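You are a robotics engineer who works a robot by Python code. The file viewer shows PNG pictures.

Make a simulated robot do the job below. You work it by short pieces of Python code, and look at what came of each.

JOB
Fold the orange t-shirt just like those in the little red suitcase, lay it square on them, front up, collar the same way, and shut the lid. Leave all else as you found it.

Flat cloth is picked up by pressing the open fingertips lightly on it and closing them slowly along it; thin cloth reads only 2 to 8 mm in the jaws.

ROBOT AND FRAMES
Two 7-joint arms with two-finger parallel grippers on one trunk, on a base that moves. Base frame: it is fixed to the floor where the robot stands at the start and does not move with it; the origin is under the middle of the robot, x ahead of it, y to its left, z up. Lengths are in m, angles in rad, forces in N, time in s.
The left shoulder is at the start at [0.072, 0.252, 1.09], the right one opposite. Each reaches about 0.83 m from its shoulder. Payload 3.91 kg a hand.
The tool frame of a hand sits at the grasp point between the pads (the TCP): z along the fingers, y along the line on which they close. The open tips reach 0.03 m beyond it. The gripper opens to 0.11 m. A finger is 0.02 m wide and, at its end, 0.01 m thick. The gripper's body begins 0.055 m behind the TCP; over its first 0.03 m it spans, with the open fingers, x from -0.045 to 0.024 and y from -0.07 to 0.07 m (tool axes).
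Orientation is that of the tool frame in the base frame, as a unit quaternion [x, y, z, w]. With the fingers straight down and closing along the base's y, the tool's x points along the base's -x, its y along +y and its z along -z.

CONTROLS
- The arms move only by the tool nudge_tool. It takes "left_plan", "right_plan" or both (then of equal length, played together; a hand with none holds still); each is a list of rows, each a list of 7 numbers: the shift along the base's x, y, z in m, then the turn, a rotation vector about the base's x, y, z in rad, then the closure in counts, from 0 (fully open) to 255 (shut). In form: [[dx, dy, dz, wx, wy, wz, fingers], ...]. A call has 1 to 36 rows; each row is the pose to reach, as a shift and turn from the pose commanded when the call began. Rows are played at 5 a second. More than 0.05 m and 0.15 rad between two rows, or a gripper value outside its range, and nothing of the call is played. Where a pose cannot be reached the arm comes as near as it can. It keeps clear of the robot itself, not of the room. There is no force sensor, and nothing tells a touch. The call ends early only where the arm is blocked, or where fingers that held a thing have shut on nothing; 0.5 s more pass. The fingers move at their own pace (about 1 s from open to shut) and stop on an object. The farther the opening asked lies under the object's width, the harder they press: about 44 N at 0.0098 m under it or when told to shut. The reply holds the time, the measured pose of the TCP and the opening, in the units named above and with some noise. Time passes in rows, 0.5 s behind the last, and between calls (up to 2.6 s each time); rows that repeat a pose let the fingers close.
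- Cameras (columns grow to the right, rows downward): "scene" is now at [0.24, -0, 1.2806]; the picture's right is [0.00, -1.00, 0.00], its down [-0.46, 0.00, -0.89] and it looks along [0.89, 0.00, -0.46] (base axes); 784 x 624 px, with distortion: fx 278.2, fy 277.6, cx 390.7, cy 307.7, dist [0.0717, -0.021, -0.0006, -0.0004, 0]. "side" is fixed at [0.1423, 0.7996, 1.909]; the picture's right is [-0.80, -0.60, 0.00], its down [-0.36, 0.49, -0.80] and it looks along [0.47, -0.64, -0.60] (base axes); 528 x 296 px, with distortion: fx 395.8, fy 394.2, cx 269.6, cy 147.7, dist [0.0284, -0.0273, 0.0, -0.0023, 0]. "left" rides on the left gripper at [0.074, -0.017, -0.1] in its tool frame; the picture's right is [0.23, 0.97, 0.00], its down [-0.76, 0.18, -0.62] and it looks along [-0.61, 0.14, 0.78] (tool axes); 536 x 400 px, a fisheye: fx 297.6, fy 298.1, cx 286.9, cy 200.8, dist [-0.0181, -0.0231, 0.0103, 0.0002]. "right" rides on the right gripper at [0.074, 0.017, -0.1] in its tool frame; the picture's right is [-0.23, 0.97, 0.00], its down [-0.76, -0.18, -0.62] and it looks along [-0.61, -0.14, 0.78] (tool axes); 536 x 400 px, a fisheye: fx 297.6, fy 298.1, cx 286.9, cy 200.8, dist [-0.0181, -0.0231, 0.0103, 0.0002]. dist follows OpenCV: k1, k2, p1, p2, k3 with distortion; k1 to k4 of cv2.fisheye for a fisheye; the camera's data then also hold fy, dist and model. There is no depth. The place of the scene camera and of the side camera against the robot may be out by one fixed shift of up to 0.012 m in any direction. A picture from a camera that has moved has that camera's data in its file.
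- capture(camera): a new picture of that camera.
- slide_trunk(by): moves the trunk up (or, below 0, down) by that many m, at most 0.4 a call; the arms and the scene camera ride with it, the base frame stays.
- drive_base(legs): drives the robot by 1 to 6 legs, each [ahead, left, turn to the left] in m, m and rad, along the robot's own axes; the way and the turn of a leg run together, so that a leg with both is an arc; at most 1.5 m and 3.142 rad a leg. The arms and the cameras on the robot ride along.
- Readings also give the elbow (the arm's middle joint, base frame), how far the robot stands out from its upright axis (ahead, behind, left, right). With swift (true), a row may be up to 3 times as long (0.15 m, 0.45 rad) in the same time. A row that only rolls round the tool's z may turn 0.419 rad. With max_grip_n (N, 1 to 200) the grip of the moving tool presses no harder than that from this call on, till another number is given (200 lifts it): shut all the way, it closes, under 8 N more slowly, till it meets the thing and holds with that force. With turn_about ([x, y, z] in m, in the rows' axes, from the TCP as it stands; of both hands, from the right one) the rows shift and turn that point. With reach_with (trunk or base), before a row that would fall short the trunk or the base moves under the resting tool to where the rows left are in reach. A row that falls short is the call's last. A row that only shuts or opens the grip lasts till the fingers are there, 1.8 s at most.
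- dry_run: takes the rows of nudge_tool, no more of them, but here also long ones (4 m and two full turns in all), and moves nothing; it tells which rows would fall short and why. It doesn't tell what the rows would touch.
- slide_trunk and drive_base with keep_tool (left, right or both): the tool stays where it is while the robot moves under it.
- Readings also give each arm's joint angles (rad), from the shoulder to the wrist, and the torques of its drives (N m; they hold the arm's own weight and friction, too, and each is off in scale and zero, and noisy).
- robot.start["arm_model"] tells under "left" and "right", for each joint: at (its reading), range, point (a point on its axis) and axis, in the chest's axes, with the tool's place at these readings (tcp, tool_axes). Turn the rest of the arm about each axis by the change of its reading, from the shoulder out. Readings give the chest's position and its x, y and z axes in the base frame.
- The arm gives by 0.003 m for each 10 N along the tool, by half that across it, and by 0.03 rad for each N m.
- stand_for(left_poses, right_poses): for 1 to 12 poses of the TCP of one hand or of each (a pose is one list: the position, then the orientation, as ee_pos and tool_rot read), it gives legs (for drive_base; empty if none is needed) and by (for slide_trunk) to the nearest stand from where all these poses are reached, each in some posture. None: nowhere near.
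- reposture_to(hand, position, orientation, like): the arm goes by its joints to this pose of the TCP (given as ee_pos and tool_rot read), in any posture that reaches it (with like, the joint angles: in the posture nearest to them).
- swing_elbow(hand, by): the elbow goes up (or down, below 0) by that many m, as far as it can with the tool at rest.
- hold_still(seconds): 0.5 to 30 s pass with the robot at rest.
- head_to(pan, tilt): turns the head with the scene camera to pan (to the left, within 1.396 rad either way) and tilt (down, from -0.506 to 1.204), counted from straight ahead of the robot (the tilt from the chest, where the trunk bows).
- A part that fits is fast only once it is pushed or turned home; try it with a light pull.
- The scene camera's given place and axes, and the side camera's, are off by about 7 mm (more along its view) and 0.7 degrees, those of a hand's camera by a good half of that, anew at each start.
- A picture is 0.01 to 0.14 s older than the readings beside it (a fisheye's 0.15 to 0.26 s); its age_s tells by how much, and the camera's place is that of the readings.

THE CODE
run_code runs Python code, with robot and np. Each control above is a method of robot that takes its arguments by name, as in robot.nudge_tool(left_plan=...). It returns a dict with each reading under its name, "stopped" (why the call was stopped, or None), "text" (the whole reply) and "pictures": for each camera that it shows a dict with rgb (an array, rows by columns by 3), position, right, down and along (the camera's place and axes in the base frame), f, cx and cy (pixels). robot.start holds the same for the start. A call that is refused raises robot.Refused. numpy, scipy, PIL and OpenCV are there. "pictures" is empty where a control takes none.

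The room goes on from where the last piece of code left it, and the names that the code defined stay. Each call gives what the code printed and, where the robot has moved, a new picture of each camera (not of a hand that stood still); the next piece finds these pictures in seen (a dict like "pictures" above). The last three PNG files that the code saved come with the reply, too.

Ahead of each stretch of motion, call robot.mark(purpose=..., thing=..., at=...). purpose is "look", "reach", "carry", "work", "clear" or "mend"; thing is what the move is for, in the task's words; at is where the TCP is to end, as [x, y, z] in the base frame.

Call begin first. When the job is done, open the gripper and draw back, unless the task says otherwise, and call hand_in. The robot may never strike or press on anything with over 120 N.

Request:
begin()

```text
The code runs in /workdir/runs/start0.
time: 0.0
left_ee_pos: [0.3242, 0.1724, 1.1853]
left_tool_rot: [-0.004, 1.0, -0.004, 0.002]
left_opening: 0.11
left_joint angles: [2.56, 0.688, -1.1, 2.037, 2.295, -2.012, 1.62]
left_joint torques: [15.21, -1.82, 5.04, -4.41, 0.05, 0.09, 0.13]
left_elbow: [0.312, 0.4429, 1.2241]
right_ee_pos: [0.4751, -0.1472, 1.1533]
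right_tool_rot: [0.0, 1.0, 0.001, 0.003]
right_opening: 0.11
right_joint angles: [2.456, 0.527, -1.276, 1.616, -1.216, 2.007, -1.927]
right_joint torques: [15.9, -2.67, 9.81, -1.12, 0.3, 0.11, 0.13]
right_elbow: [0.3532, -0.3941, 1.2031]
trunk travel left (down, up): [-0.354, 0.16]
robot x, y, heading: [-0.0016, 0.0015, -0.002]
stands out: [0.52, 0.3, 0.52, 0.47]
chest position: [0.0552, -0.0001, 1.1003]
chest axes: [[0.8621, 0.0, -0.5068], [0.0, 1.0, 0.0], [0.5068, 0.0, 0.8621]]
head pan, tilt: [0.0, 0.475]
at 0 s; pictures: scene, right, left, side
```

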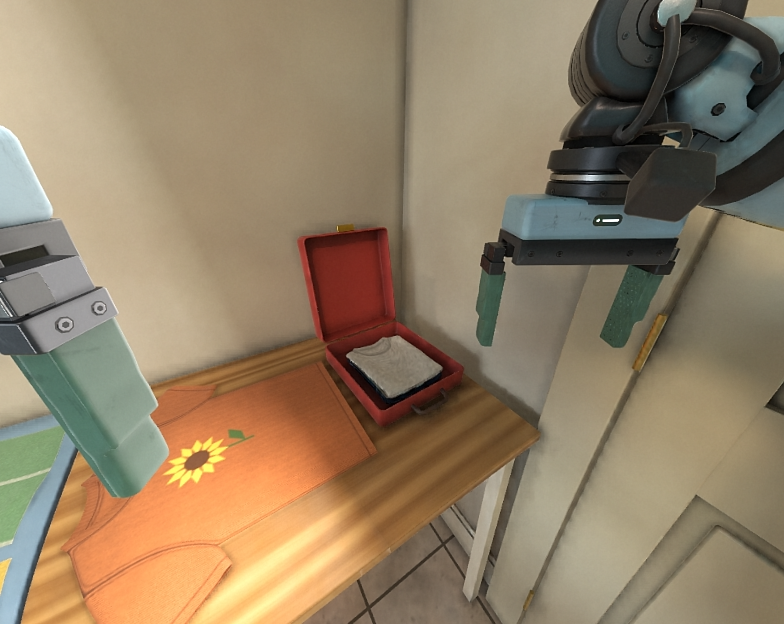

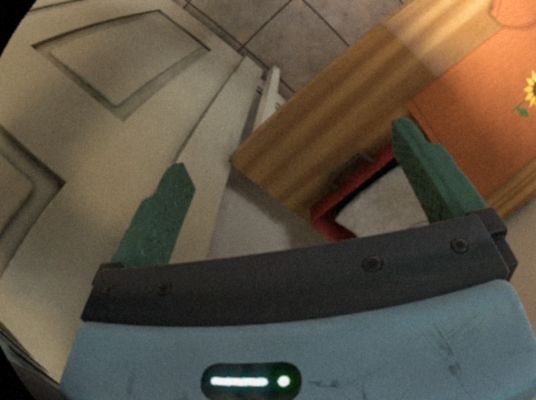

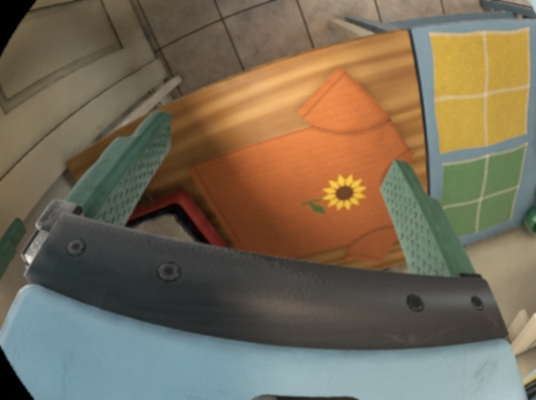

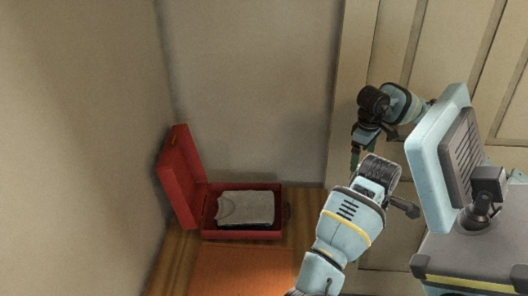

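```python
import numpy as np, cv2, json
from PIL import Image
S=robot.start
for k,v in S.items():
    if k not in ('pictures','text'): print(k, v)
for c,p in S['pictures'].items():
    print(c,{k:(v if k!='rgb' else v.shape) for k,v in p.items()})
def save(img,name,scale=1,box=None):
    if box is not None:
        img=img[box[1]:box[3],box[0]:box[2]]
    if scale!=1: img=cv2.resize(img,None,fx=scale,fy=scale,interpolation=cv2.INTER_CUBIC)
    Image.fromarray(img).save(name)
P0=S['pictures']
save(P0['scene']['rgb'],'a.png',5,(280,210,490,440))
save(P0['side']['rgb'],'b.png',6,(140,110,320,296))
save(P0['left']['rgb'],'c.png',2.5)
```

```text
stopped None
time 0.0
left_ee_pos [0.3242, 0.1724, 1.1853]
left_tool_rot [-0.004, 1.0, -0.004, 0.002]
left_opening 0.11
left_joint angles [2.56, 0.688, -1.1, 2.037, 2.295, -2.012, 1.62]
left_joint torques [15.21, -1.82, 5.04, -4.41, 0.05, 0.09, 0.13]
left_elbow [0.312, 0.4429, 1.2241]
right_ee_pos [0.4751, -0.1472, 1.1533]
right_tool_rot [0.0, 1.0, 0.001, 0.003]
right_opening 0.11
right_joint angles [2.456, 0.527, -1.276, 1.616, -1.216, 2.007, -1.927]
right_joint torques [15.9, -2.67, 9.81, -1.12, 0.3, 0.11, 0.13]
right_elbow [0.3532, -0.3941, 1.2031]
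trunk travel left (down, up) [-0.354, 0.16]
robot x, y, heading [-0.0016, 0.0015, -0.002]
stands out [0.52, 0.3, 0.52, 0.47]
chest position [0.0552, -0.0001, 1.1003]
chest axes [[0.8621, 0.0, -0.5068], [0.0, 1.0, 0.0], [0.5068, 0.0, 0.8621]]
head pan, tilt [0.0, 0.475]
arm_model {'left': {'at': [2.56092, 0.68783, -1.09921, 2.03645, 2.29598, -2.01219, 1.61967], 'range': [[-1.15192, 2.96706], [-0.40143, 2.56563], [-2.56563, 2.56563], [0.03491, 2.51327], [-2.86234, 2.86234], [-2.00713, 2.00713], [-3.00197, 3.00197]], 'point': [[0.02, 0.182, 0.0], [0.02, 0.252, 0.0], [0.0623, 0.3154, 0.0645], [0.159, 0.4426, 0.2366], [0.1446, 0.3619, 0.2986], [0.0918, 0.1739, 0.3728], [0.1199, 0.1734, 0.3255]], 'axis': [[0.0, -1.0, 0.0], [-0.8361, 0.0, 0.5486], [-0.4239, -0.6348, -0.646], [0.903, -0.3511, -0.2476], [0.2525, 0.9001, -0.3551], [-0.859, 0.0396, -0.5104], [-0.5105, 0.0078, 0.8598]], 'slides': [False, False, False, False, False, False, False], 'tcp': [0.1888, 0.1724, 0.2094], 'tool_axes': [[-0.8598, -0.0092, -0.5105], [-0.0039, 0.9999, -0.0114], [0.5105, -0.0078, -0.8598]]}, 'right': {'at': [2.4555, 0.52639, -1.27514, 1.61583, -1.21649, 2.00626, -1.92719], 'range': [[-1.15192, 2.96706], [-0.40143, 2.56563], [-2.56563, 2.56563], [0.03491, 2.51327], [-2.86234, 2.86234], [-2.00713, 2.00713], [-3.00197, 3.00197]], 'point': [[0.02, -0.182, 0.0], [0.02, -0.252, 0.0], [0.0747, -0.3022, 0.0668], [0.2047, -0.3944, 0.2393], [0.2265, -0.3249, 0.3118], [0.2379, -0.1476, 0.4216], [0.2661, -0.1475, 0.3744]], 'axis': [[0.0, -1.0, 0.0], [0.7737, 0.0, -0.6335], [0.5478, -0.5025, 0.6689], [-0.8329, -0.2519, 0.4928], [0.0544, 0.8489, 0.5258], [-0.8056, 0.3484, -0.4792], [0.512, 0.0022, -0.859]], 'slides': [False, False, False, False, False, False, False], 'tcp': [0.3352, -0.1472, 0.2584], 'tool_axes':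 [[-0.859, -0.0004, -0.512], [-0.0015, 1.0, 0.0017], [0.512, 0.0022, -0.859]]}}
scene {'position': array([ 0.24  , -0.    ,  1.2806]), 'right': array([ 0., -1.,  0.]), 'down': array([-0.4577,  0.    , -0.8891]), 'along': array([ 0.8891,  0.    , -0.4577]), 'f': 278.2, 'cx': 390.7, 'cy': 307.7, 'fy': 277.6, 'dist': array([ 0.0717, -0.021 , -0.0006, -0.0004,  0.    ]), 'model': 'radial', 'age_s': 0.124, 'rgb': (624, 784, 3)}
right {'position': array([ 0.4011, -0.1312,  1.2526]), 'right': array([0.2281, 0.9736, 0.0042]), 'down': array([ 0.758 , -0.1803,  0.6268]), 'along': array([ 0.611 , -0.1398, -0.7792]), 'f': 297.6, 'cx': 286.9, 'cy': 200.8, 'fy': 298.1, 'dist': array([-0.0181, -0.0231,  0.0103,  0.0002]), 'model': 'fisheye', 'age_s': 0.202, 'rgb': (400, 536, 3)}
left {'position': array([0.2507, 0.1555, 1.2849]), 'right': array([-0.2349,  0.972 , -0.0078]), 'down': array([0.7577, 0.1882, 0.6249]), 'along': array([ 0.6089,  0.1409, -0.7806]), 'f': 297.6, 'cx': 286.9, 'cy': 200.8, 'fy': 298.1, 'dist': array([-0.0181, -0.0231,  0.0103,  0.0002]), 'model': 'fisheye', 'age_s': 0.199, 'rgb': (400, 536, 3)}
side {'position': array([0.1423, 0.7996, 1.909 ]), 'right': array([-0.8033, -0.5956,  0.    ]), 'down': array([-0.3602,  0.4858, -0.7964]), 'along': array([ 0.4744, -0.6397, -0.6047]), 'f': 395.8, 'cx': 269.6, 'cy': 147.7, 'fy': 394.2, 'dist': array([ 0.0284, -0.0273,  0.    , -0.0023,  0.    ]), 'model': 'radial', 'age_s': 0.115, 'rgb': (296, 528, 3)}
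at 0 s; pictures: a.png, b.png, c.png
```

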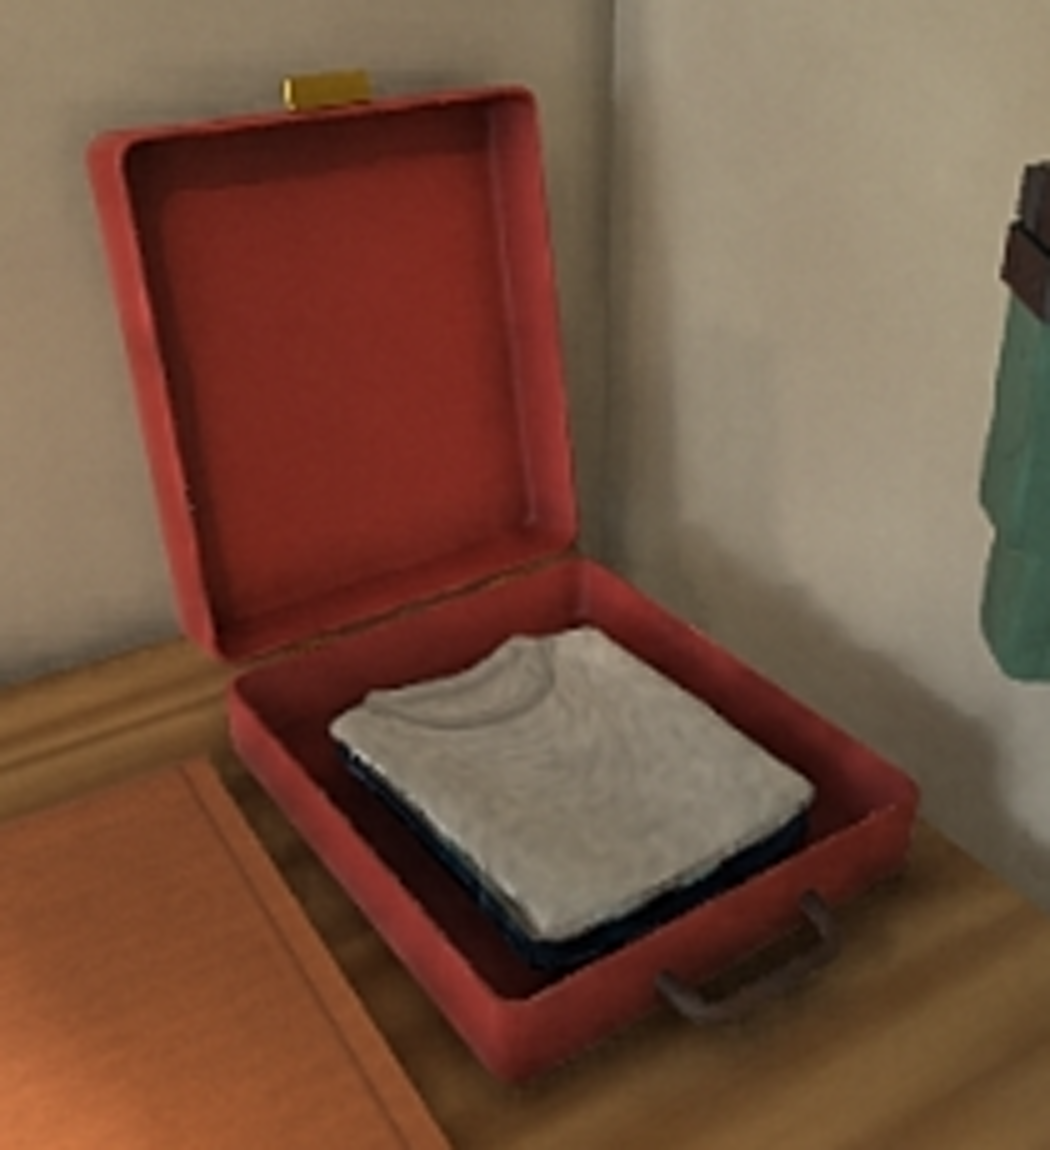

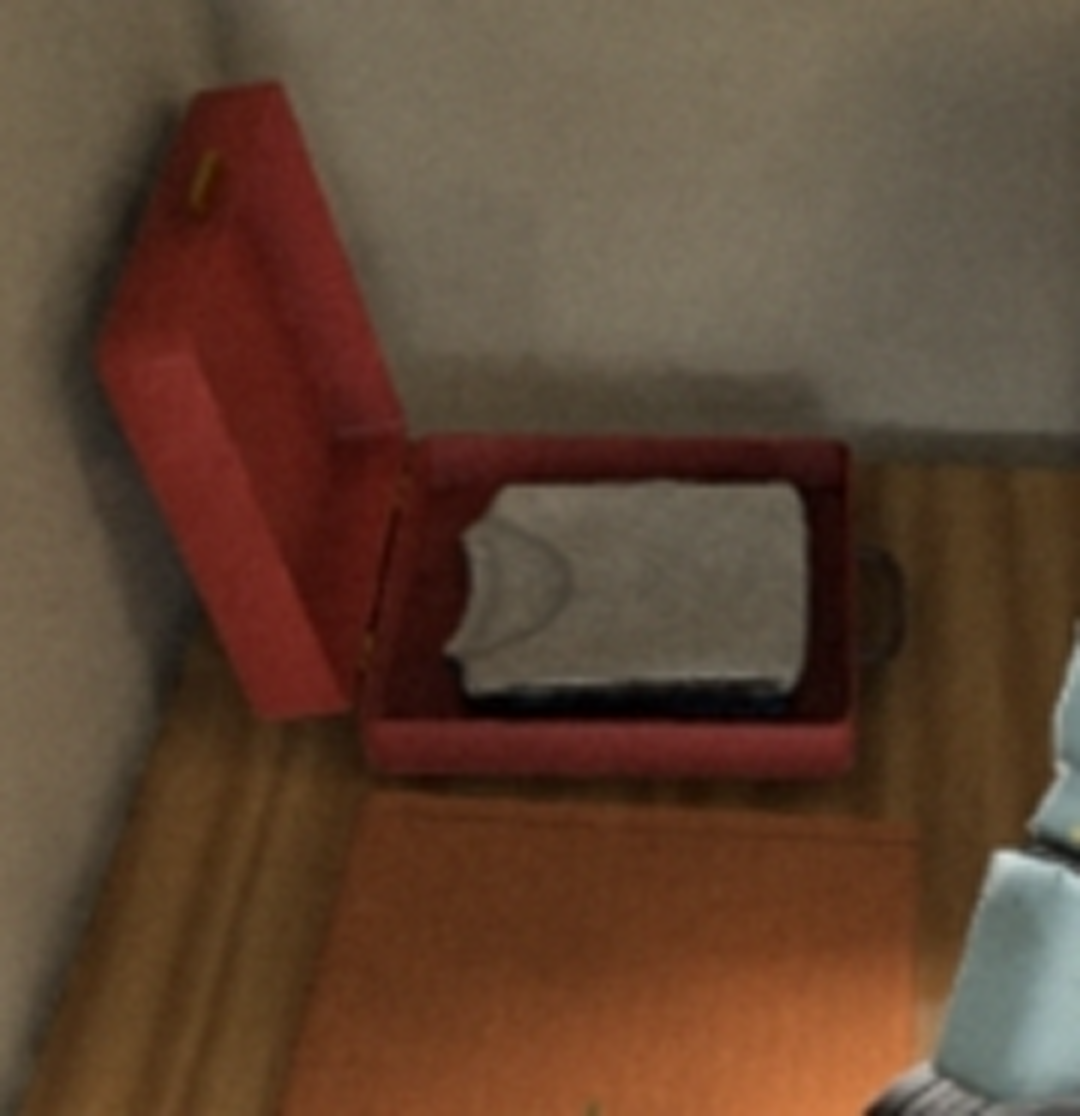

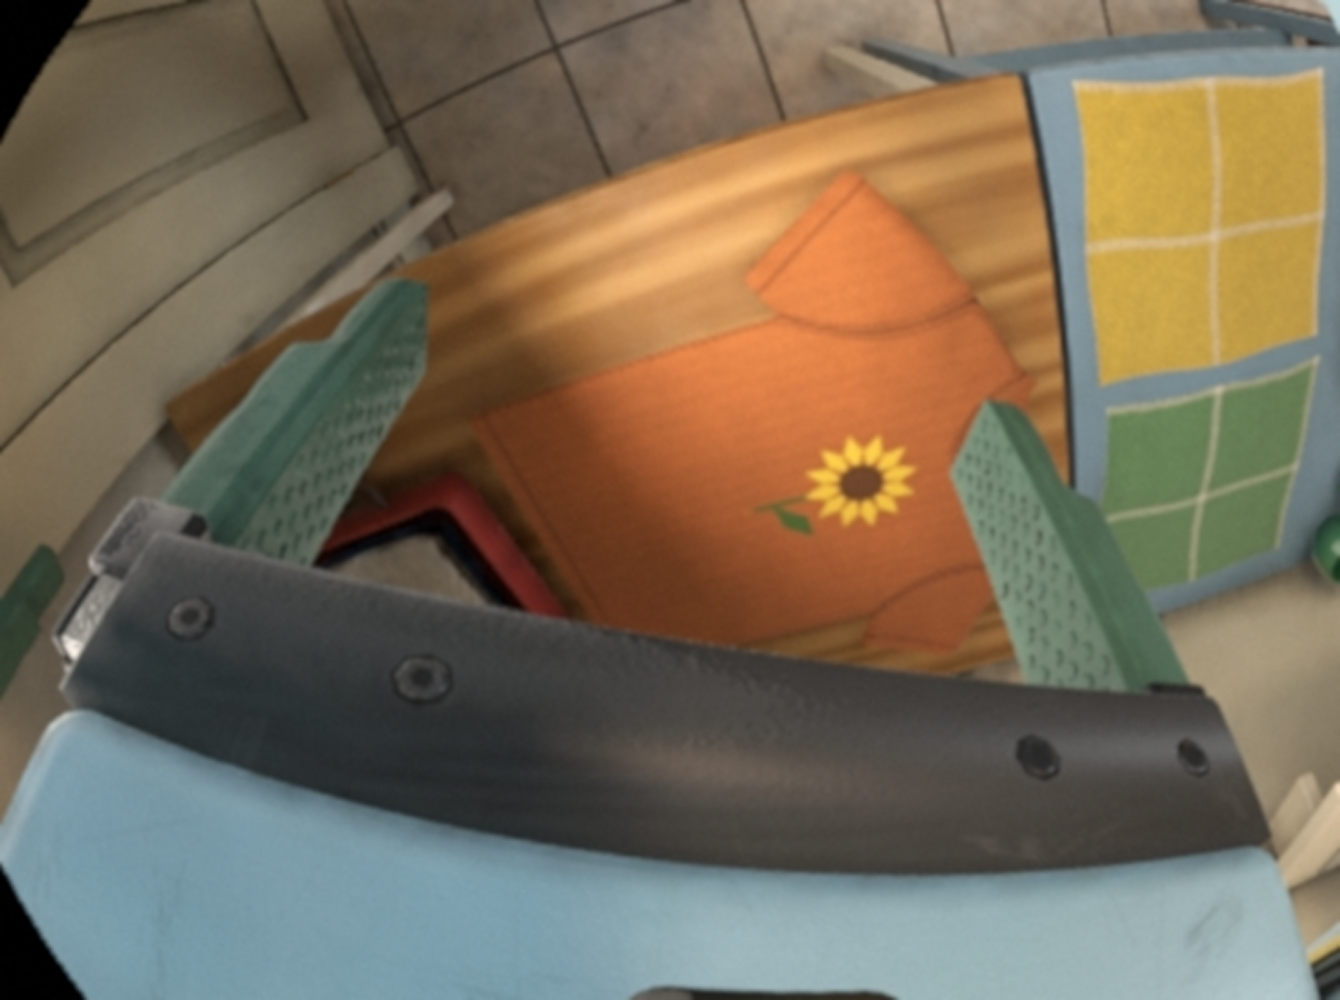

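```python
def Kmat(p): return np.array([[p['f'],0,p['cx']],[0,p.get('fy',p['f']),p['cy']],[0,0,1.]])
def Rm(p): return np.array([p['right'],p['down'],p['along']]).T
def ray(p,uv):
    uv=np.array(uv,float).reshape(-1,1,2)
    if p['model']=='fisheye': n=cv2.fisheye.undistortPoints(uv,Kmat(p),np.array(p['dist']).reshape(4,1))
    else: n=cv2.undistortPointsIter(uv,Kmat(p),np.array(p['dist']),None,None,(3,100,1e-9))
    n=n.reshape(-1,2); d=np.c_[n,np.ones(len(n))]@Rm(p).T
    d/=np.linalg.norm(d,axis=1)[:,None]
    return d.squeeze()
def onz(p,uv,z):
    d=np.atleast_2d(ray(p,uv)); t=(z-p['position'][2])/d[:,2]
    return (p['position']+d*t[:,None]).squeeze()
def proj(p,X):
    X=np.atleast_2d(np.array(X,float)); c=(X-p['position'])@Rm(p)
    if p['model']=='fisheye':
        r=np.hypot(c[:,0],c[:,1]); th=np.arctan2(r,c[:,2]); k=p['dist']
        td=th*(1+k[0]*th**2+k[1]*th**4+k[2]*th**6+k[3]*th**8); s=td/np.maximum(r,1e-9)
        u=np.c_[p['f']*c[:,0]*s+p['cx'],p['fy']*c[:,1]*s+p['cy']]
        u[th>1.45]=-1e4
    else:
        z=np.maximum(c[:,2],1e-6); x=c[:,0]/z;y=c[:,1]/z; k1,k2,p1,p2,k3=p['dist']; r2=x*x+y*y
        s=1+k1*r2+k2*r2**2+k3*r2**3
        u=np.c_[p['f']*(x*s+2*p1*x*y+p2*(r2+2*x*x))+p['cx'],p['fy']*(y*s+p1*(r2+2*y*y)+2*p2*x*y)+p['cy']]
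        u[(r2>3.6)|(c[:,2]<=0)]=-1e4
    return u.squeeze()
def tri(obs):
    A=np.zeros((3,3));b=np.zeros(3)
    for p,uv in obs:
        d=ray(p,uv);M=np.eye(3)-np.outer(d,d);A+=M;b+=M@p['position']
    X=np.linalg.solve(A,b)
    return X.round(4),[np.round(proj(p,X)-uv,1) for p,uv in obs]
sc,sd,lf,rt=P0['scene'],P0['side'],P0['left'],P0['right']
print('flower',tri([(sc,(197,460)),(lf,(344,193))]))
print('hem near',tri([(sc,(377,453)),(lf,(190,168)),(sd,(140+918/6,110+822/6)),(rt,(406,104))]))
print('hem far',tri([(sc,(322,361.5)),(sd,(140+372/6,110+792/6))]))
print('tbl corner',tri([(sc,(540,434)),(lf,(66,162)),(rt,(230,160))]))
print('armpit',tri([(sc,(218,546)),(lf,(311,126))]))
print('sleeve corner',tri([(sc,(232,563)),(lf,(298,112))]))
print('case rim near-left',tri([(sc,(280+510/5,210+1005/5)),(sd,(140+853/6,110+722/6))]))
print('case rim near-right',tri([(sc,(280+918/5,210+790/5)),(sd,(140+850/6,110+442/6))]))
print('case rim far-left',tri([(sc,(280+232/5,210+685/5)),(sd,(140+362/6,110+722/6))]))
print('case rim far-right',tri([(sc,(280+585/5,210+555/5)),(sd,(140+420/6,110+437/6))]))
print('lid top left',tri([(sc,(280+125/5,210+145/5)),(sd,(140+190/6,110+352/6))]))
print('lid top right',tri([(sc,(280+530/5,210+90/5)),(sd,(140+280/6,110+84/6))]))
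print('latch',tri([(sc,(280+325/5,210+90/5)),(sd,(140+205/6,110+180/6))]))
print('grey NL',tri([(sc,(280+540/5,210+938/5)),(sd,(140+797/6,110+680/6))]))
print('grey NR',tri([(sc,(280+815/5,210+790/5)),(sd,(140+800/6,110+487/6))]))
print('grey FL',tri([(sc,(280+330/5,210+725/5)),(sd,(140+468/6,110+692/6))]))
print('grey FR',tri([(sc,(280+592/5,210+627/5)),(sd,(140+505/6,110+487/6))]))
```

```text
flower (array([0.5893, 0.359 , 0.7839]), [array([ 0.4, -1.1]), array([ 0.2, -0.8])])
hem near (array([0.605 , 0.0304, 0.784 ]), [array([-1.9, -5.1]), array([-0.3, -0.2]), array([1.2, 1.6]), array([-2.7, -0.4])])
hem far (array([0.8903, 0.1975, 0.773 ]), [array([ 0.4, -0.8]), array([0.1, 0.7])])
tbl corner (array([ 0.6398, -0.2953,  0.7956]), [array([-3.3, -3.8]), array([ 0.3, -1.5]), array([-2.6, -1.4])])
armpit (array([0.4578, 0.2474, 0.7849]), [array([ 0.7, -2. ]), array([ 0.3, -1.1])])
sleeve corner (array([0.4373, 0.2173, 0.7854]), [array([ 0.5, -1.4]), array([ 0.2, -0.7])])
case rim near-left (array([0.6657, 0.0169, 0.8209]), [array([ 0.6, -1.6]), array([0.3, 0.9])])
case rim near-right (array([ 0.815 , -0.1905,  0.8117]), [array([ 0.6, -1.1]), array([0. , 0.8])])
case rim far-left (array([0.9062, 0.1842, 0.8124]), [array([ 0.5, -0.8]), array([0.1, 0.7])])
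case rim far-right (array([ 1.0552, -0.0221,  0.8118]), [array([ 0.2, -0.4]), array([-0. ,  0.4])])
lid top left (array([0.9541, 0.2187, 1.1076]), [array([-0.4,  0.7]), array([ 0. , -0.7])])
lid top right (array([1.0986, 0.0148, 1.1078]), [array([-0.2,  0.3]), array([ 0. , -0.3])])
latch (array([1.0407, 0.1265, 1.1219]), [array([ 0.5, -0.7]), array([-0.1,  0.7])])
grey NL (array([0.7157, 0.004 , 0.8103]), [array([ 0.9, -2.2]), array([0.4, 1.4])])
grey NR (array([ 0.8187, -0.1381,  0.8079]), [array([ 0.5, -1. ]), array([0. , 0.7])])
grey FL (array([0.8768, 0.1245, 0.8052]), [array([ 0.4, -0.7]), array([0.1, 0.5])])
grey FR (array([ 0.9816, -0.0255,  0.8026]), [array([ 0.4, -0.6]), array([-0. ,  0.6])])
at 0 s; pictures: none, as the robot has not moved
```

```python
TH=np.radians(35.0)
U=np.array([np.cos(TH),np.sin(TH),0]);V=np.array([-np.sin(TH),np.cos(TH),0]);Z=np.array([0,0,1.])
def W(u,v,z): return u*U+v*V+z*Z
def T(X): X=np.array(X); return np.round(np.stack([X@U,X@V,X@Z],-1),4)
def ortho(p,z,ur=(0.3,1.15),vr=(-0.7,0.45),res=0.001,grid=0.05,img=None):
    us=np.arange(ur[1],ur[0],-res);vs=np.arange(vr[1],vr[0],-res)
    vv,uu=np.meshgrid(vs,us)
    X=uu.reshape(-1,1)*U+vv.reshape(-1,1)*V+z*Z
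    m=proj(p,X).reshape(len(us),len(vs),2).astype(np.float32)
    im=cv2.remap(p['rgb'] if img is None else img,m[...,0],m[...,1],cv2.INTER_CUBIC)
    if grid:
        o=im.copy()
        for u in np.arange(np.ceil(ur[0]/grid)*grid,ur[1],grid):
            y=int(round((ur[1]-u)/res));cv2.line(o,(0,y),(o.shape[1],y),(255,255,255),1);cv2.putText(im,'%.2f'%u,(2,y-2),0,0.4,(0,255,255),1);cv2.putText(o,'%.2f'%u,(2,y-2),0,0.4,(0,255,255),1)
        for v in np.arange(np.ceil(vr[0]/grid)*grid,vr[1],grid):
            x=int(round((vr[1]-v)/res));cv2.line(o,(x,0),(x,o.shape[0]),(255,255,255),1);cv2.putText(im,'%.2f'%v,(x+2,12),0,0.4,(0,255,255),1);cv2.putText(o,'%.2f'%v,(x+2,12),0,0.4,(0,255,255),1)
        im=cv2.addWeighted(im,0.75,o,0.25,0)
    return im
save(ortho(sc,0.78),'a.png');save(ortho(lf,0.78),'b.png')
save(sc['rgb'],'c.png',4,(20,370,270,624))
```

```text
at 0 s; pictures: a.png, b.png, c.png
```

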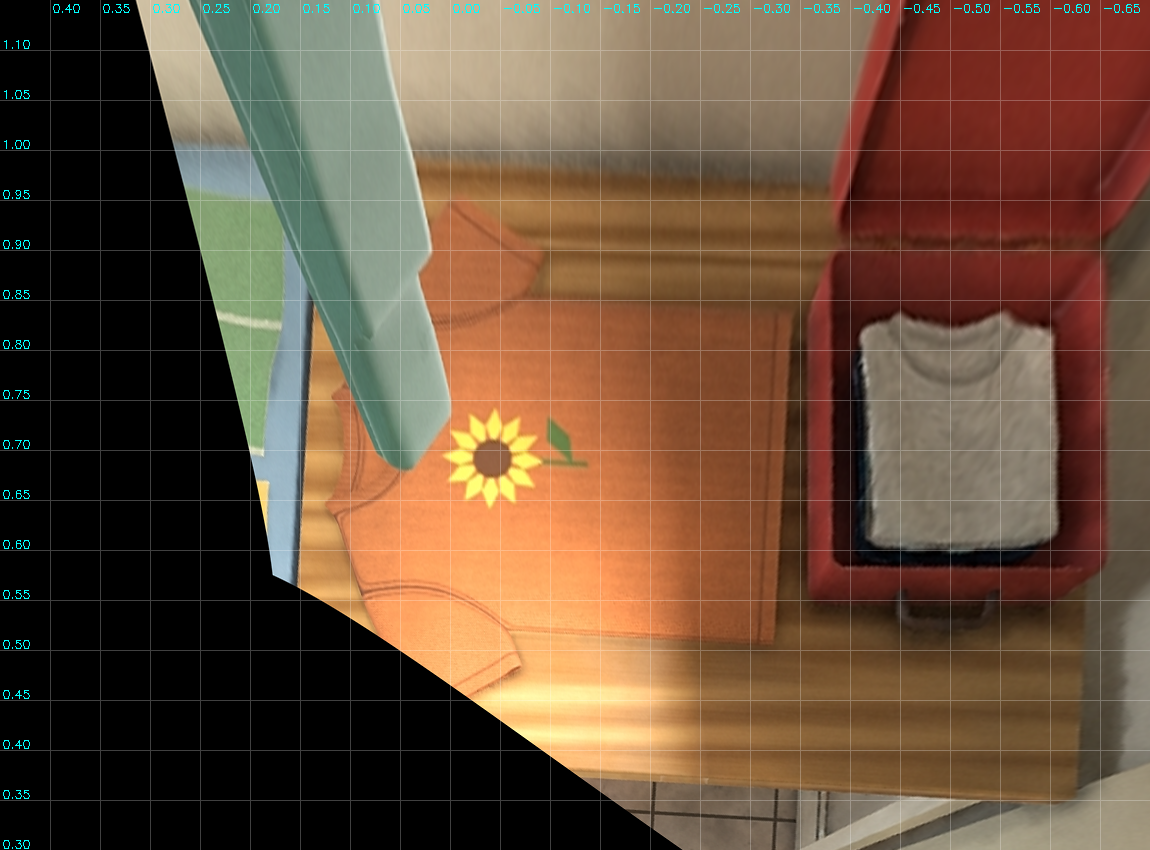

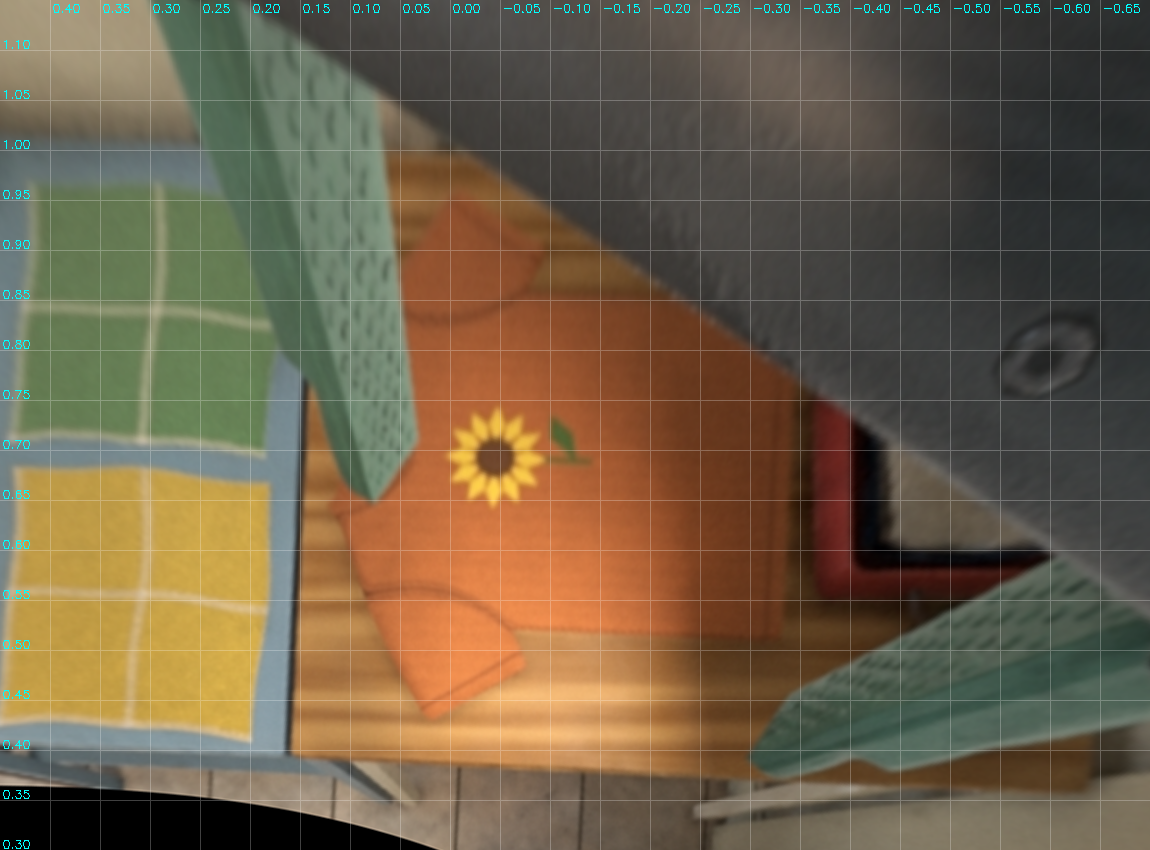

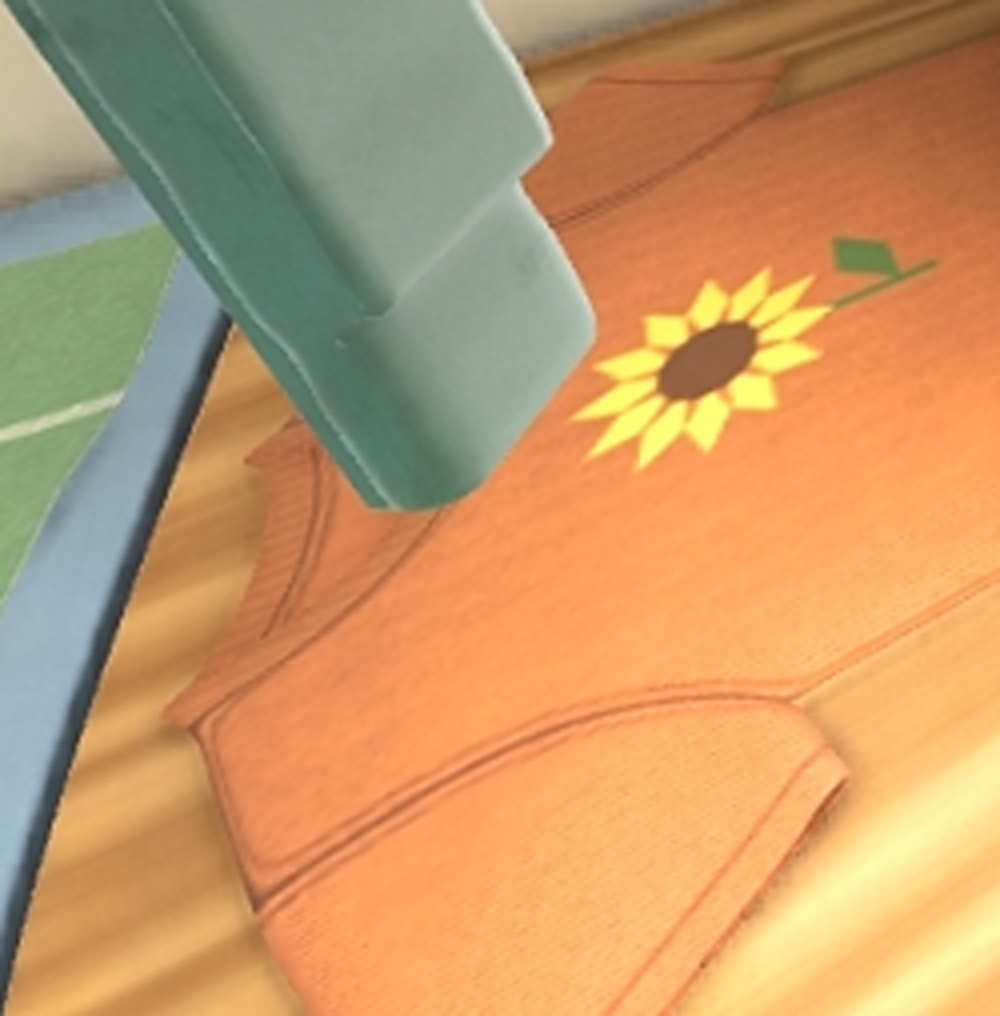

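```python
TH=np.radians(32.3)
U=np.array([np.cos(TH),np.sin(TH),0]);V=np.array([-np.sin(TH),np.cos(TH),0])
save(sc['rgb'],'a.png',2,(390,180,784,624))
save(rt['rgb'],'b.png',2.2)
save(sd['rgb'],'c.png',2.4)
for n,uv in dict(leg=(468,598),door_bot=(497,620),skirt=(442,515)).items(): print(n,T(onz(sc,uv,0)))
for n,uv in dict(wall1=(150,385),wall2=(315,338),tblR=(465,378),tblC=(540,434),tblF=(305,621)).items(): print(n,T(onz(sc,uv,0.778)))
print([m for m in dir(robot) if not m.startswith('_')])
import inspect
for m in ['nudge_tool','dry_run','stand_for','drive_base','capture','reposture_to','mark']:
    try: print(m,inspect.signature(getattr(robot,m)),getattr(robot,m).__doc__)
    except Exception as e: print(m,e)
```

```text
leg [ 0.4173 -0.5625  0.    ]
door_bot [ 0.3352 -0.6025  0.    ]
skirt [ 0.6401 -0.6507  0.    ]
wall1 [0.9914 0.0824 0.778 ]
wall2 [ 0.9774 -0.3277  0.778 ]
tblR [ 0.5814 -0.5988  0.778 ]
tblC [ 0.3806 -0.6053  0.778 ]
tblF [ 0.3788 -0.1165  0.778 ]
['Refused', 'start']
nudge_tool (**given) None
dry_run (**given) None
stand_for (**given) None
drive_base (**given) None
capture (**given) None
reposture_to (**given) None
mark (**given) None
at 0 s; pictures: a.png, b.png, c.png
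```

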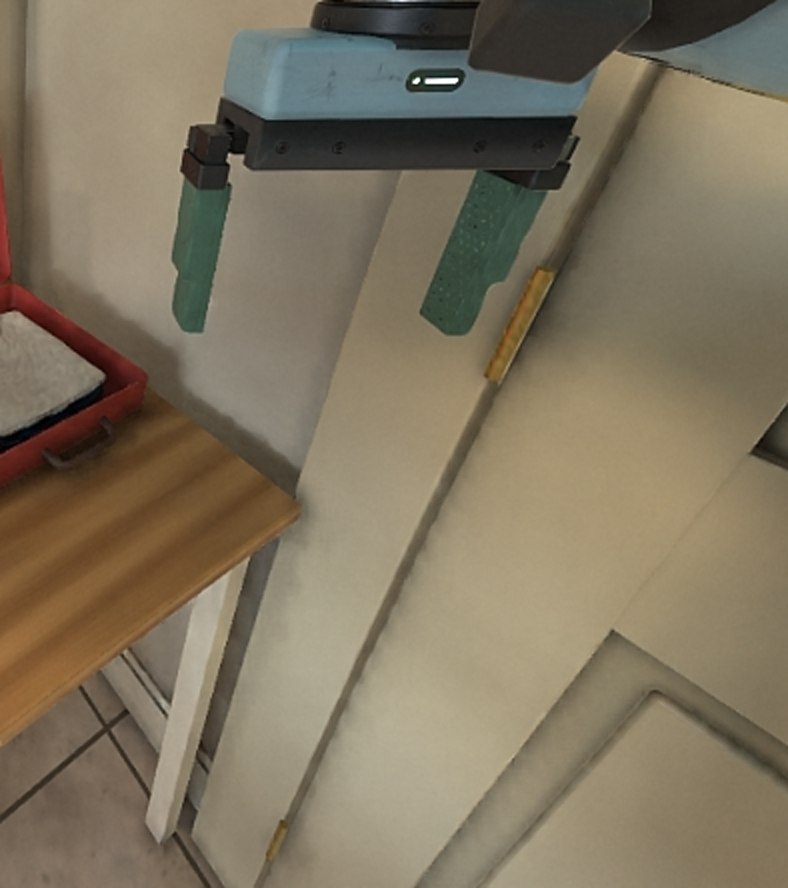

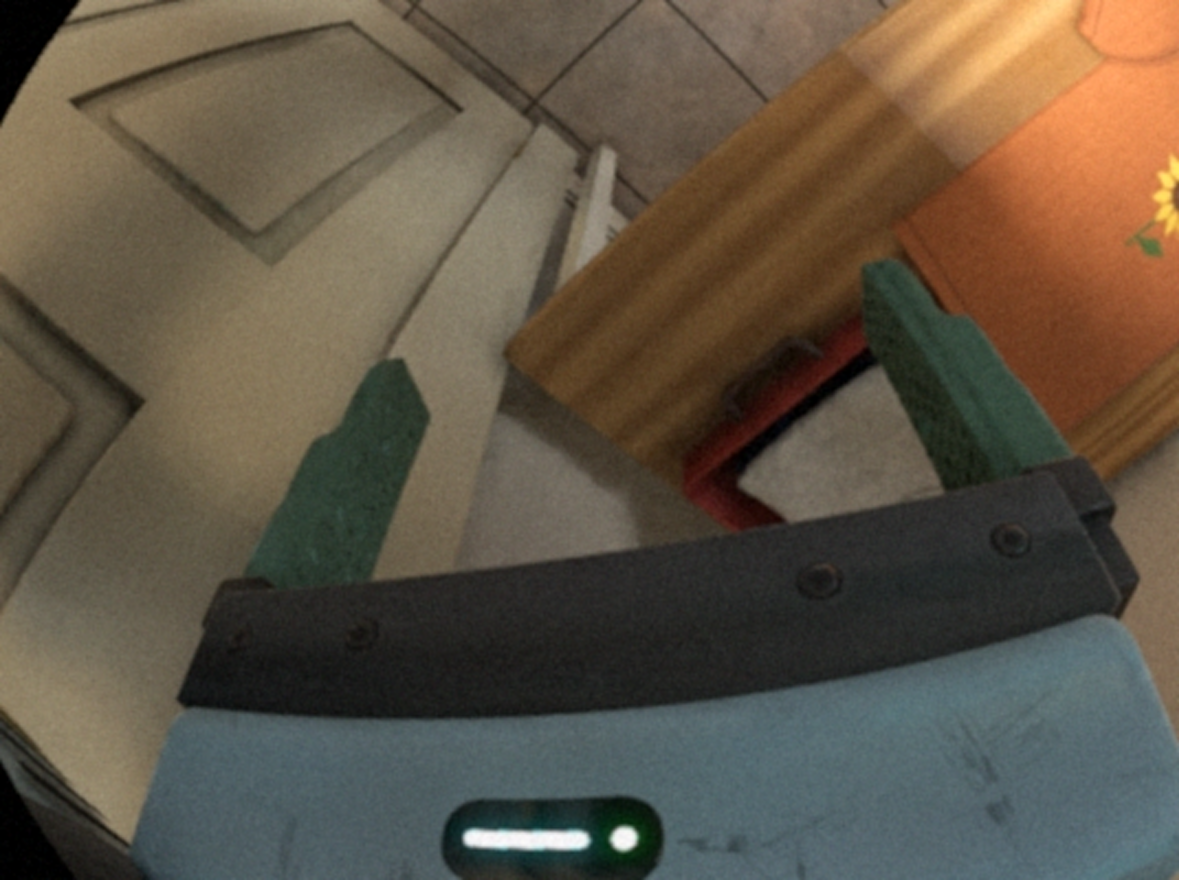

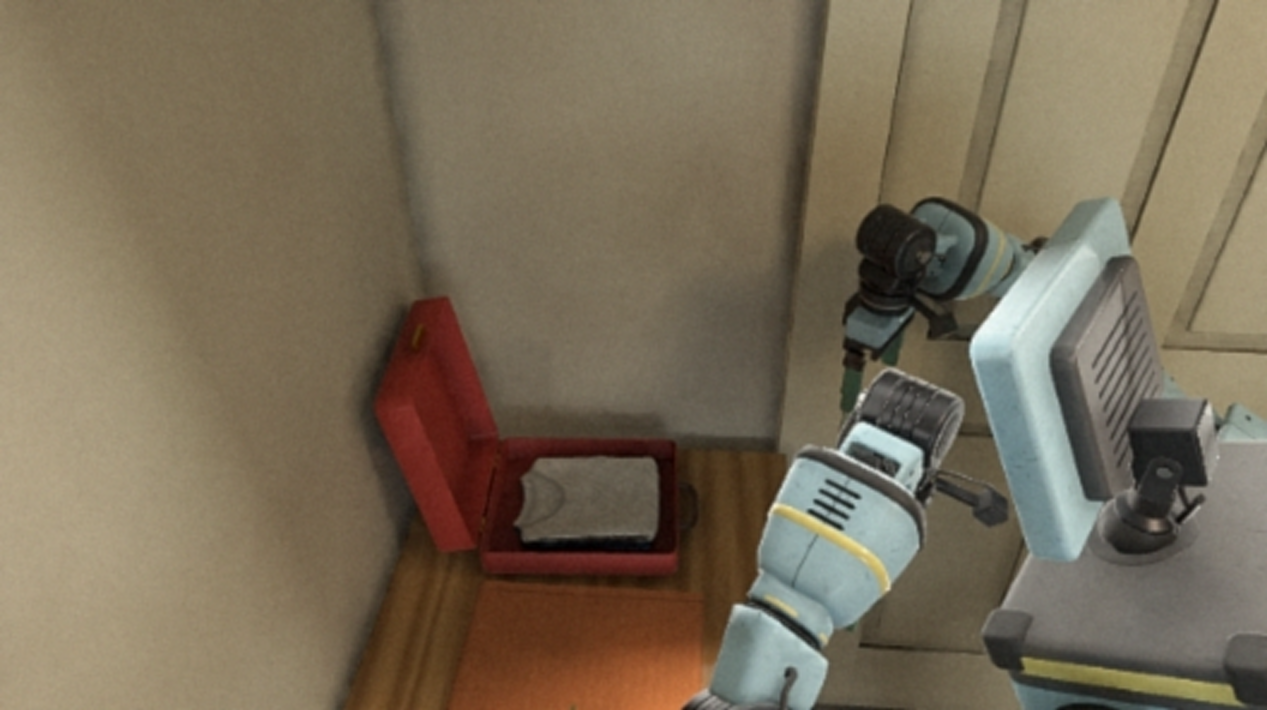

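```python
robot.mark(purpose="look",thing="orange t-shirt and table edge",at=S['left_ee_pos'])
r=robot.head_to(pan=0.0,tilt=1.0)
print(r['text'])
```

```text
time: 1.0
left_ee_pos: [0.3242, 0.1724, 1.1853]
left_tool_rot: [-0.004, 1.0, -0.003, 0.002]
left_opening: 0.11
left_joint angles: [2.56, 0.688, -1.1, 2.037, 2.295, -2.012, 1.62]
left_joint torques: [14.86, -1.84, 5.46, -3.93, 0.12, 0.12, 0.08]
left_elbow: [0.312, 0.4429, 1.2241]
right_ee_pos: [0.4751, -0.1472, 1.1533]
right_tool_rot: [0.0, 1.0, 0.001, 0.003]
right_opening: 0.11
right_joint angles: [2.456, 0.527, -1.276, 1.616, -1.216, 2.007, -1.927]
right_joint torques: [15.79, -2.88, 9.94, -1.12, 0.28, 0.11, 0.12]
right_elbow: [0.3532, -0.3941, 1.2031]
trunk travel left (down, up): [-0.354, 0.16]
robot x, y, heading: [-0.0016, 0.0015, -0.002]
stands out: [0.52, 0.3, 0.52, 0.47]
chest position: [0.0551, -0.0001, 1.1003]
chest axes: [[0.8621, 0.0, -0.5068], [0.0, 1.0, 0.0], [0.5068, 0.0, 0.8621]]
head pan, tilt: [0.0, 0.504]
cut short: leg 1
at 1 s; pictures: scene, side
```

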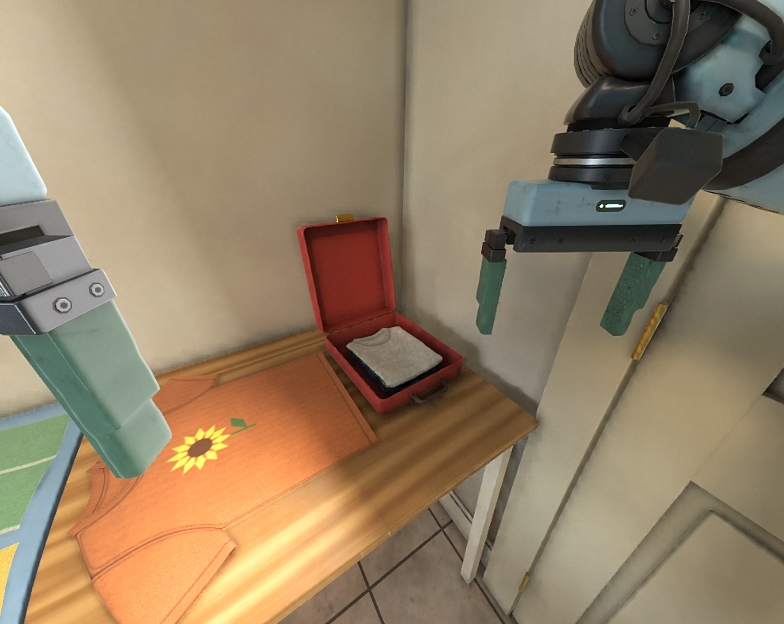

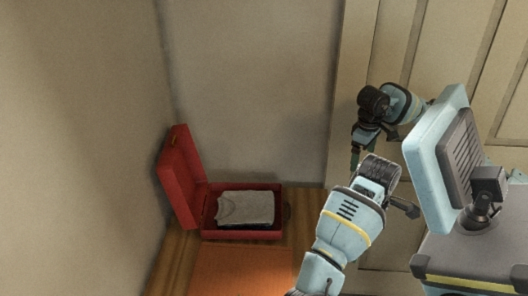

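```python
print(r['stopped'])
R=r
sc1=seen['scene']
save(ortho(sc1,0.78,ur=(0.33,1.03),vr=(-0.65,0.3),res=0.0008),'a.png');save(ortho(lf,0.78,ur=(0.33,1.03),vr=(-0.65,0.3),res=0.0008),'b.png')
from scipy.spatial.transform import Rotation as Ro, Slerp
AM=S['arm_model']
def fk(h,q,chest=None):
    m=AM[h];Rr=np.eye(3);t=np.zeros(3);pts=[];axs=[]
    for i in range(7):
        a=np.array(m['axis'][i]);a/=np.linalg.norm(a);p=np.array(m['point'][i])
        pts.append(Rr@p+t);axs.append(Rr@a)
        Ri=Ro.from_rotvec(a*(q[i]-m['at'][i])).as_matrix()
        t=t+Rr@(p-Ri@p);Rr=Rr@Ri
    p=Rr@np.array(m['tcp'])+t;A=Rr@np.array(m['tool_axes']).T
    cp,cA=chest if chest else (np.array(R['chest position']),np.array(R['chest axes']).T)
    return cp+cA@p,cA@A,np.array(pts)@cA.T+cp,np.array(axs)@cA.T
for h in ('left','right'):
    p,A,pts,axs=fk(h,R[h+'_joint angles']);print(p,R[h+'_ee_pos'],Ro.from_matrix(A).as_quat());print(pts.round(3))
```

```text
None
[0.32423111 0.17232835 1.1846507 ] [0.3242, 0.1724, 1.1853] [-0.00498865  0.99997904 -0.00360963  0.0020026 ]
[[0.072 0.182 1.09 ]
 [0.072 0.252 1.09 ]
 [0.142 0.315 1.124]
 [0.312 0.443 1.223]
 [0.331 0.362 1.284]
 [0.323 0.174 1.375]
 [0.324 0.173 1.32 ]]
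[ 0.47495398 -0.14769208  1.15314825] [0.4751, -0.1472, 1.1533] [1.26080278e-04 9.99996071e-01 5.53123612e-04 2.74520644e-03]
[[ 0.072 -0.182  1.09 ]
 [ 0.072 -0.252  1.09 ]
 [ 0.153 -0.302  1.12 ]
 [ 0.353 -0.395  1.203]
 [ 0.408 -0.325  1.254]
 [ 0.474 -0.148  1.343]
 [ 0.474 -0.148  1.288]]
at 1 s; pictures: a.png, b.png
```

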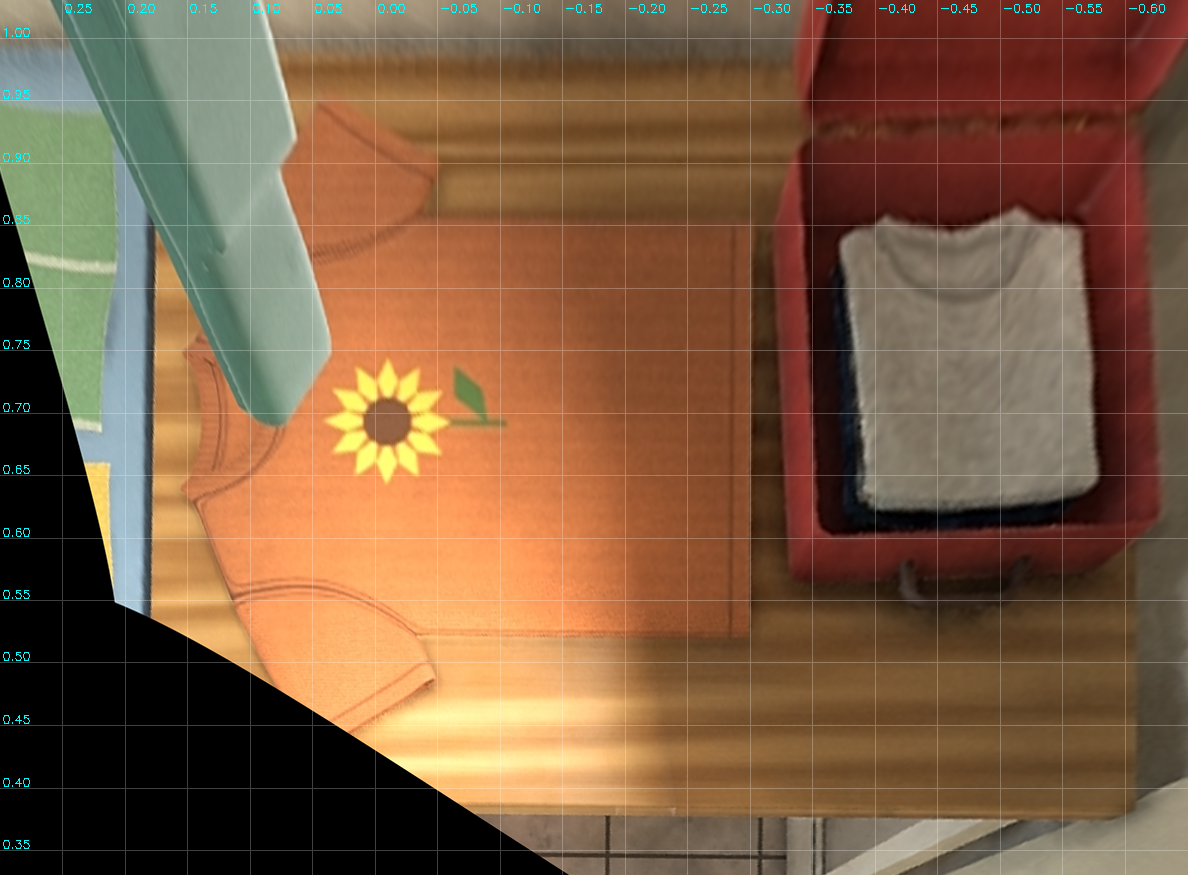

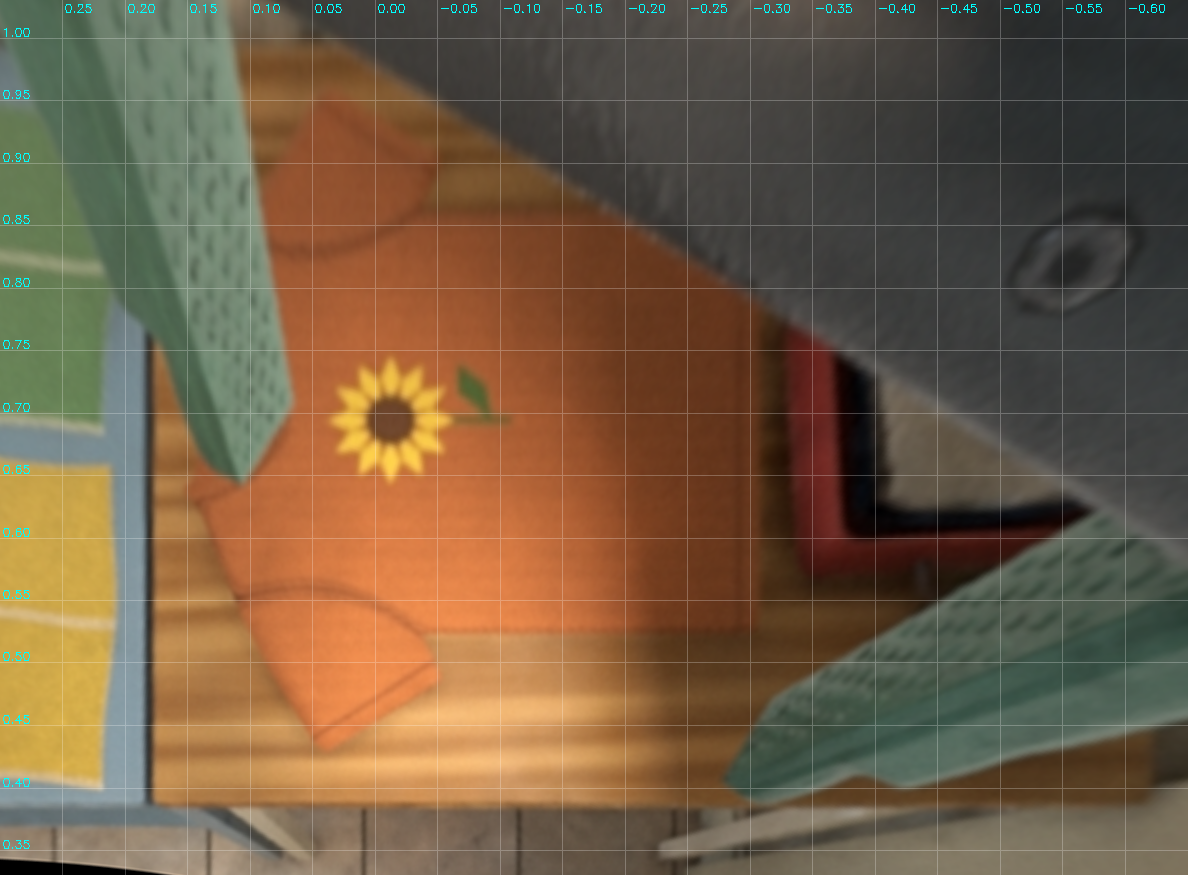

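```python
def Rt(yaw=0,fwd=0,side=0):
    """fingers down; yaw 0: camera toward -U. then lean: fwd>0 fingers point to +U, side>0 fingers point to +V (degrees)"""
    A=np.array([-U,V,-Z]).T
    return Ro.from_rotvec(U*np.radians(side))*Ro.from_rotvec(-V*np.radians(fwd))*Ro.from_rotvec(Z*np.radians(yaw))*Ro.from_matrix(A)
def cnt(w): return float(np.clip(round(255*(1-w/0.11)),0,255))
CMD={}
def sync(r,hands=('left','right')):
    for h in hands:
        g=CMD[h][2] if h in CMD else 0.11
        CMD[h]=(np.array(r[h+'_ee_pos']),Ro.from_quat(r[h+'_tool_rot']),g)
sync(R)
def seg(a,b,n,ease=False):
    out=[];d=(b[1]*a[1].inv()).as_rotvec()
    for i in range(1,n+1):
        s=i/n
        if ease: s=0.5*s+0.5*(s*s*(3-2*s))
        out.append((a[0]+(b[0]-a[0])*s,Ro.from_rotvec(d*s)*a[1],a[2]+(b[2]-a[2])*s))
    return out
def rows(h,poses):
    p0,r0,_=CMD[h]
    return [[*map(float,p-p0),*map(float,(q*r0.inv()).as_rotvec()),cnt(g)] for p,q,g in poses]
def chk(h,poses):
    a=CMD[h];m=[0,0]
    for b in poses:
        m=[max(m[0],np.linalg.norm(b[0]-a[0])),max(m[1],(b[1]*a[1].inv()).magnitude())];a=b
    return np.round(m,3)
def dry(L=None,Rr=None):
    k={}
    if L is not None:k['left_plan']=rows('left',L)
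    if Rr is not None:k['right_plan']=rows('right',Rr)
    return robot.dry_run(**k)
def status(r):
    print('t',r['time'],'stopped',r['stopped'])
    for h in ('left','right'):
        p=np.array(r[h+'_ee_pos']);print(h,'T',T(p),'err mm',(T(p-CMD[h][0])*1000).round(1),'rot err %.3f'%(Ro.from_quat(r[h+'_tool_rot'])*CMD[h][1].inv()).magnitude(),'open',r[h+'_opening'],'elbow',T(r[h+'_elbow']));print('   q',r[h+'_joint angles'],'tau',r[h+'_joint torques'])
    ex=[l for l in r['text'].split('\n') if not l.startswith(('time','left_','right_','trunk travel','robot x','stands out','chest','head pan'))]
    if ex: print(ex)
def go(L=None,Rr=None,**kw):
    global R
    k=dict(kw)
    if L is not None:k['left_plan']=rows('left',L)
    if Rr is not None:k['right_plan']=rows('right',Rr)
    r=robot.nudge_tool(**k);R=r
    if L is not None:CMD['left']=L[-1]
    if Rr is not None:CMD['right']=Rr[-1]
    status(r);return r
# orientation in the robot frame as it stands now (table yaw minus 32.3 deg)
Lr=(np.array([0.50,0.21,1.02]),Rt(-90-32.3),0.04)
L=seg(CMD['left'],Lr,14,True);print(chk('left',L))
d=dry(L);print(d)
```

```text
[0.022 0.14 ]
{'stopped': None, 'text': 'every row is in reach', 'every row is in reach': '', 'pictures': {}}
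at 1 s; pictures: scene, side
```

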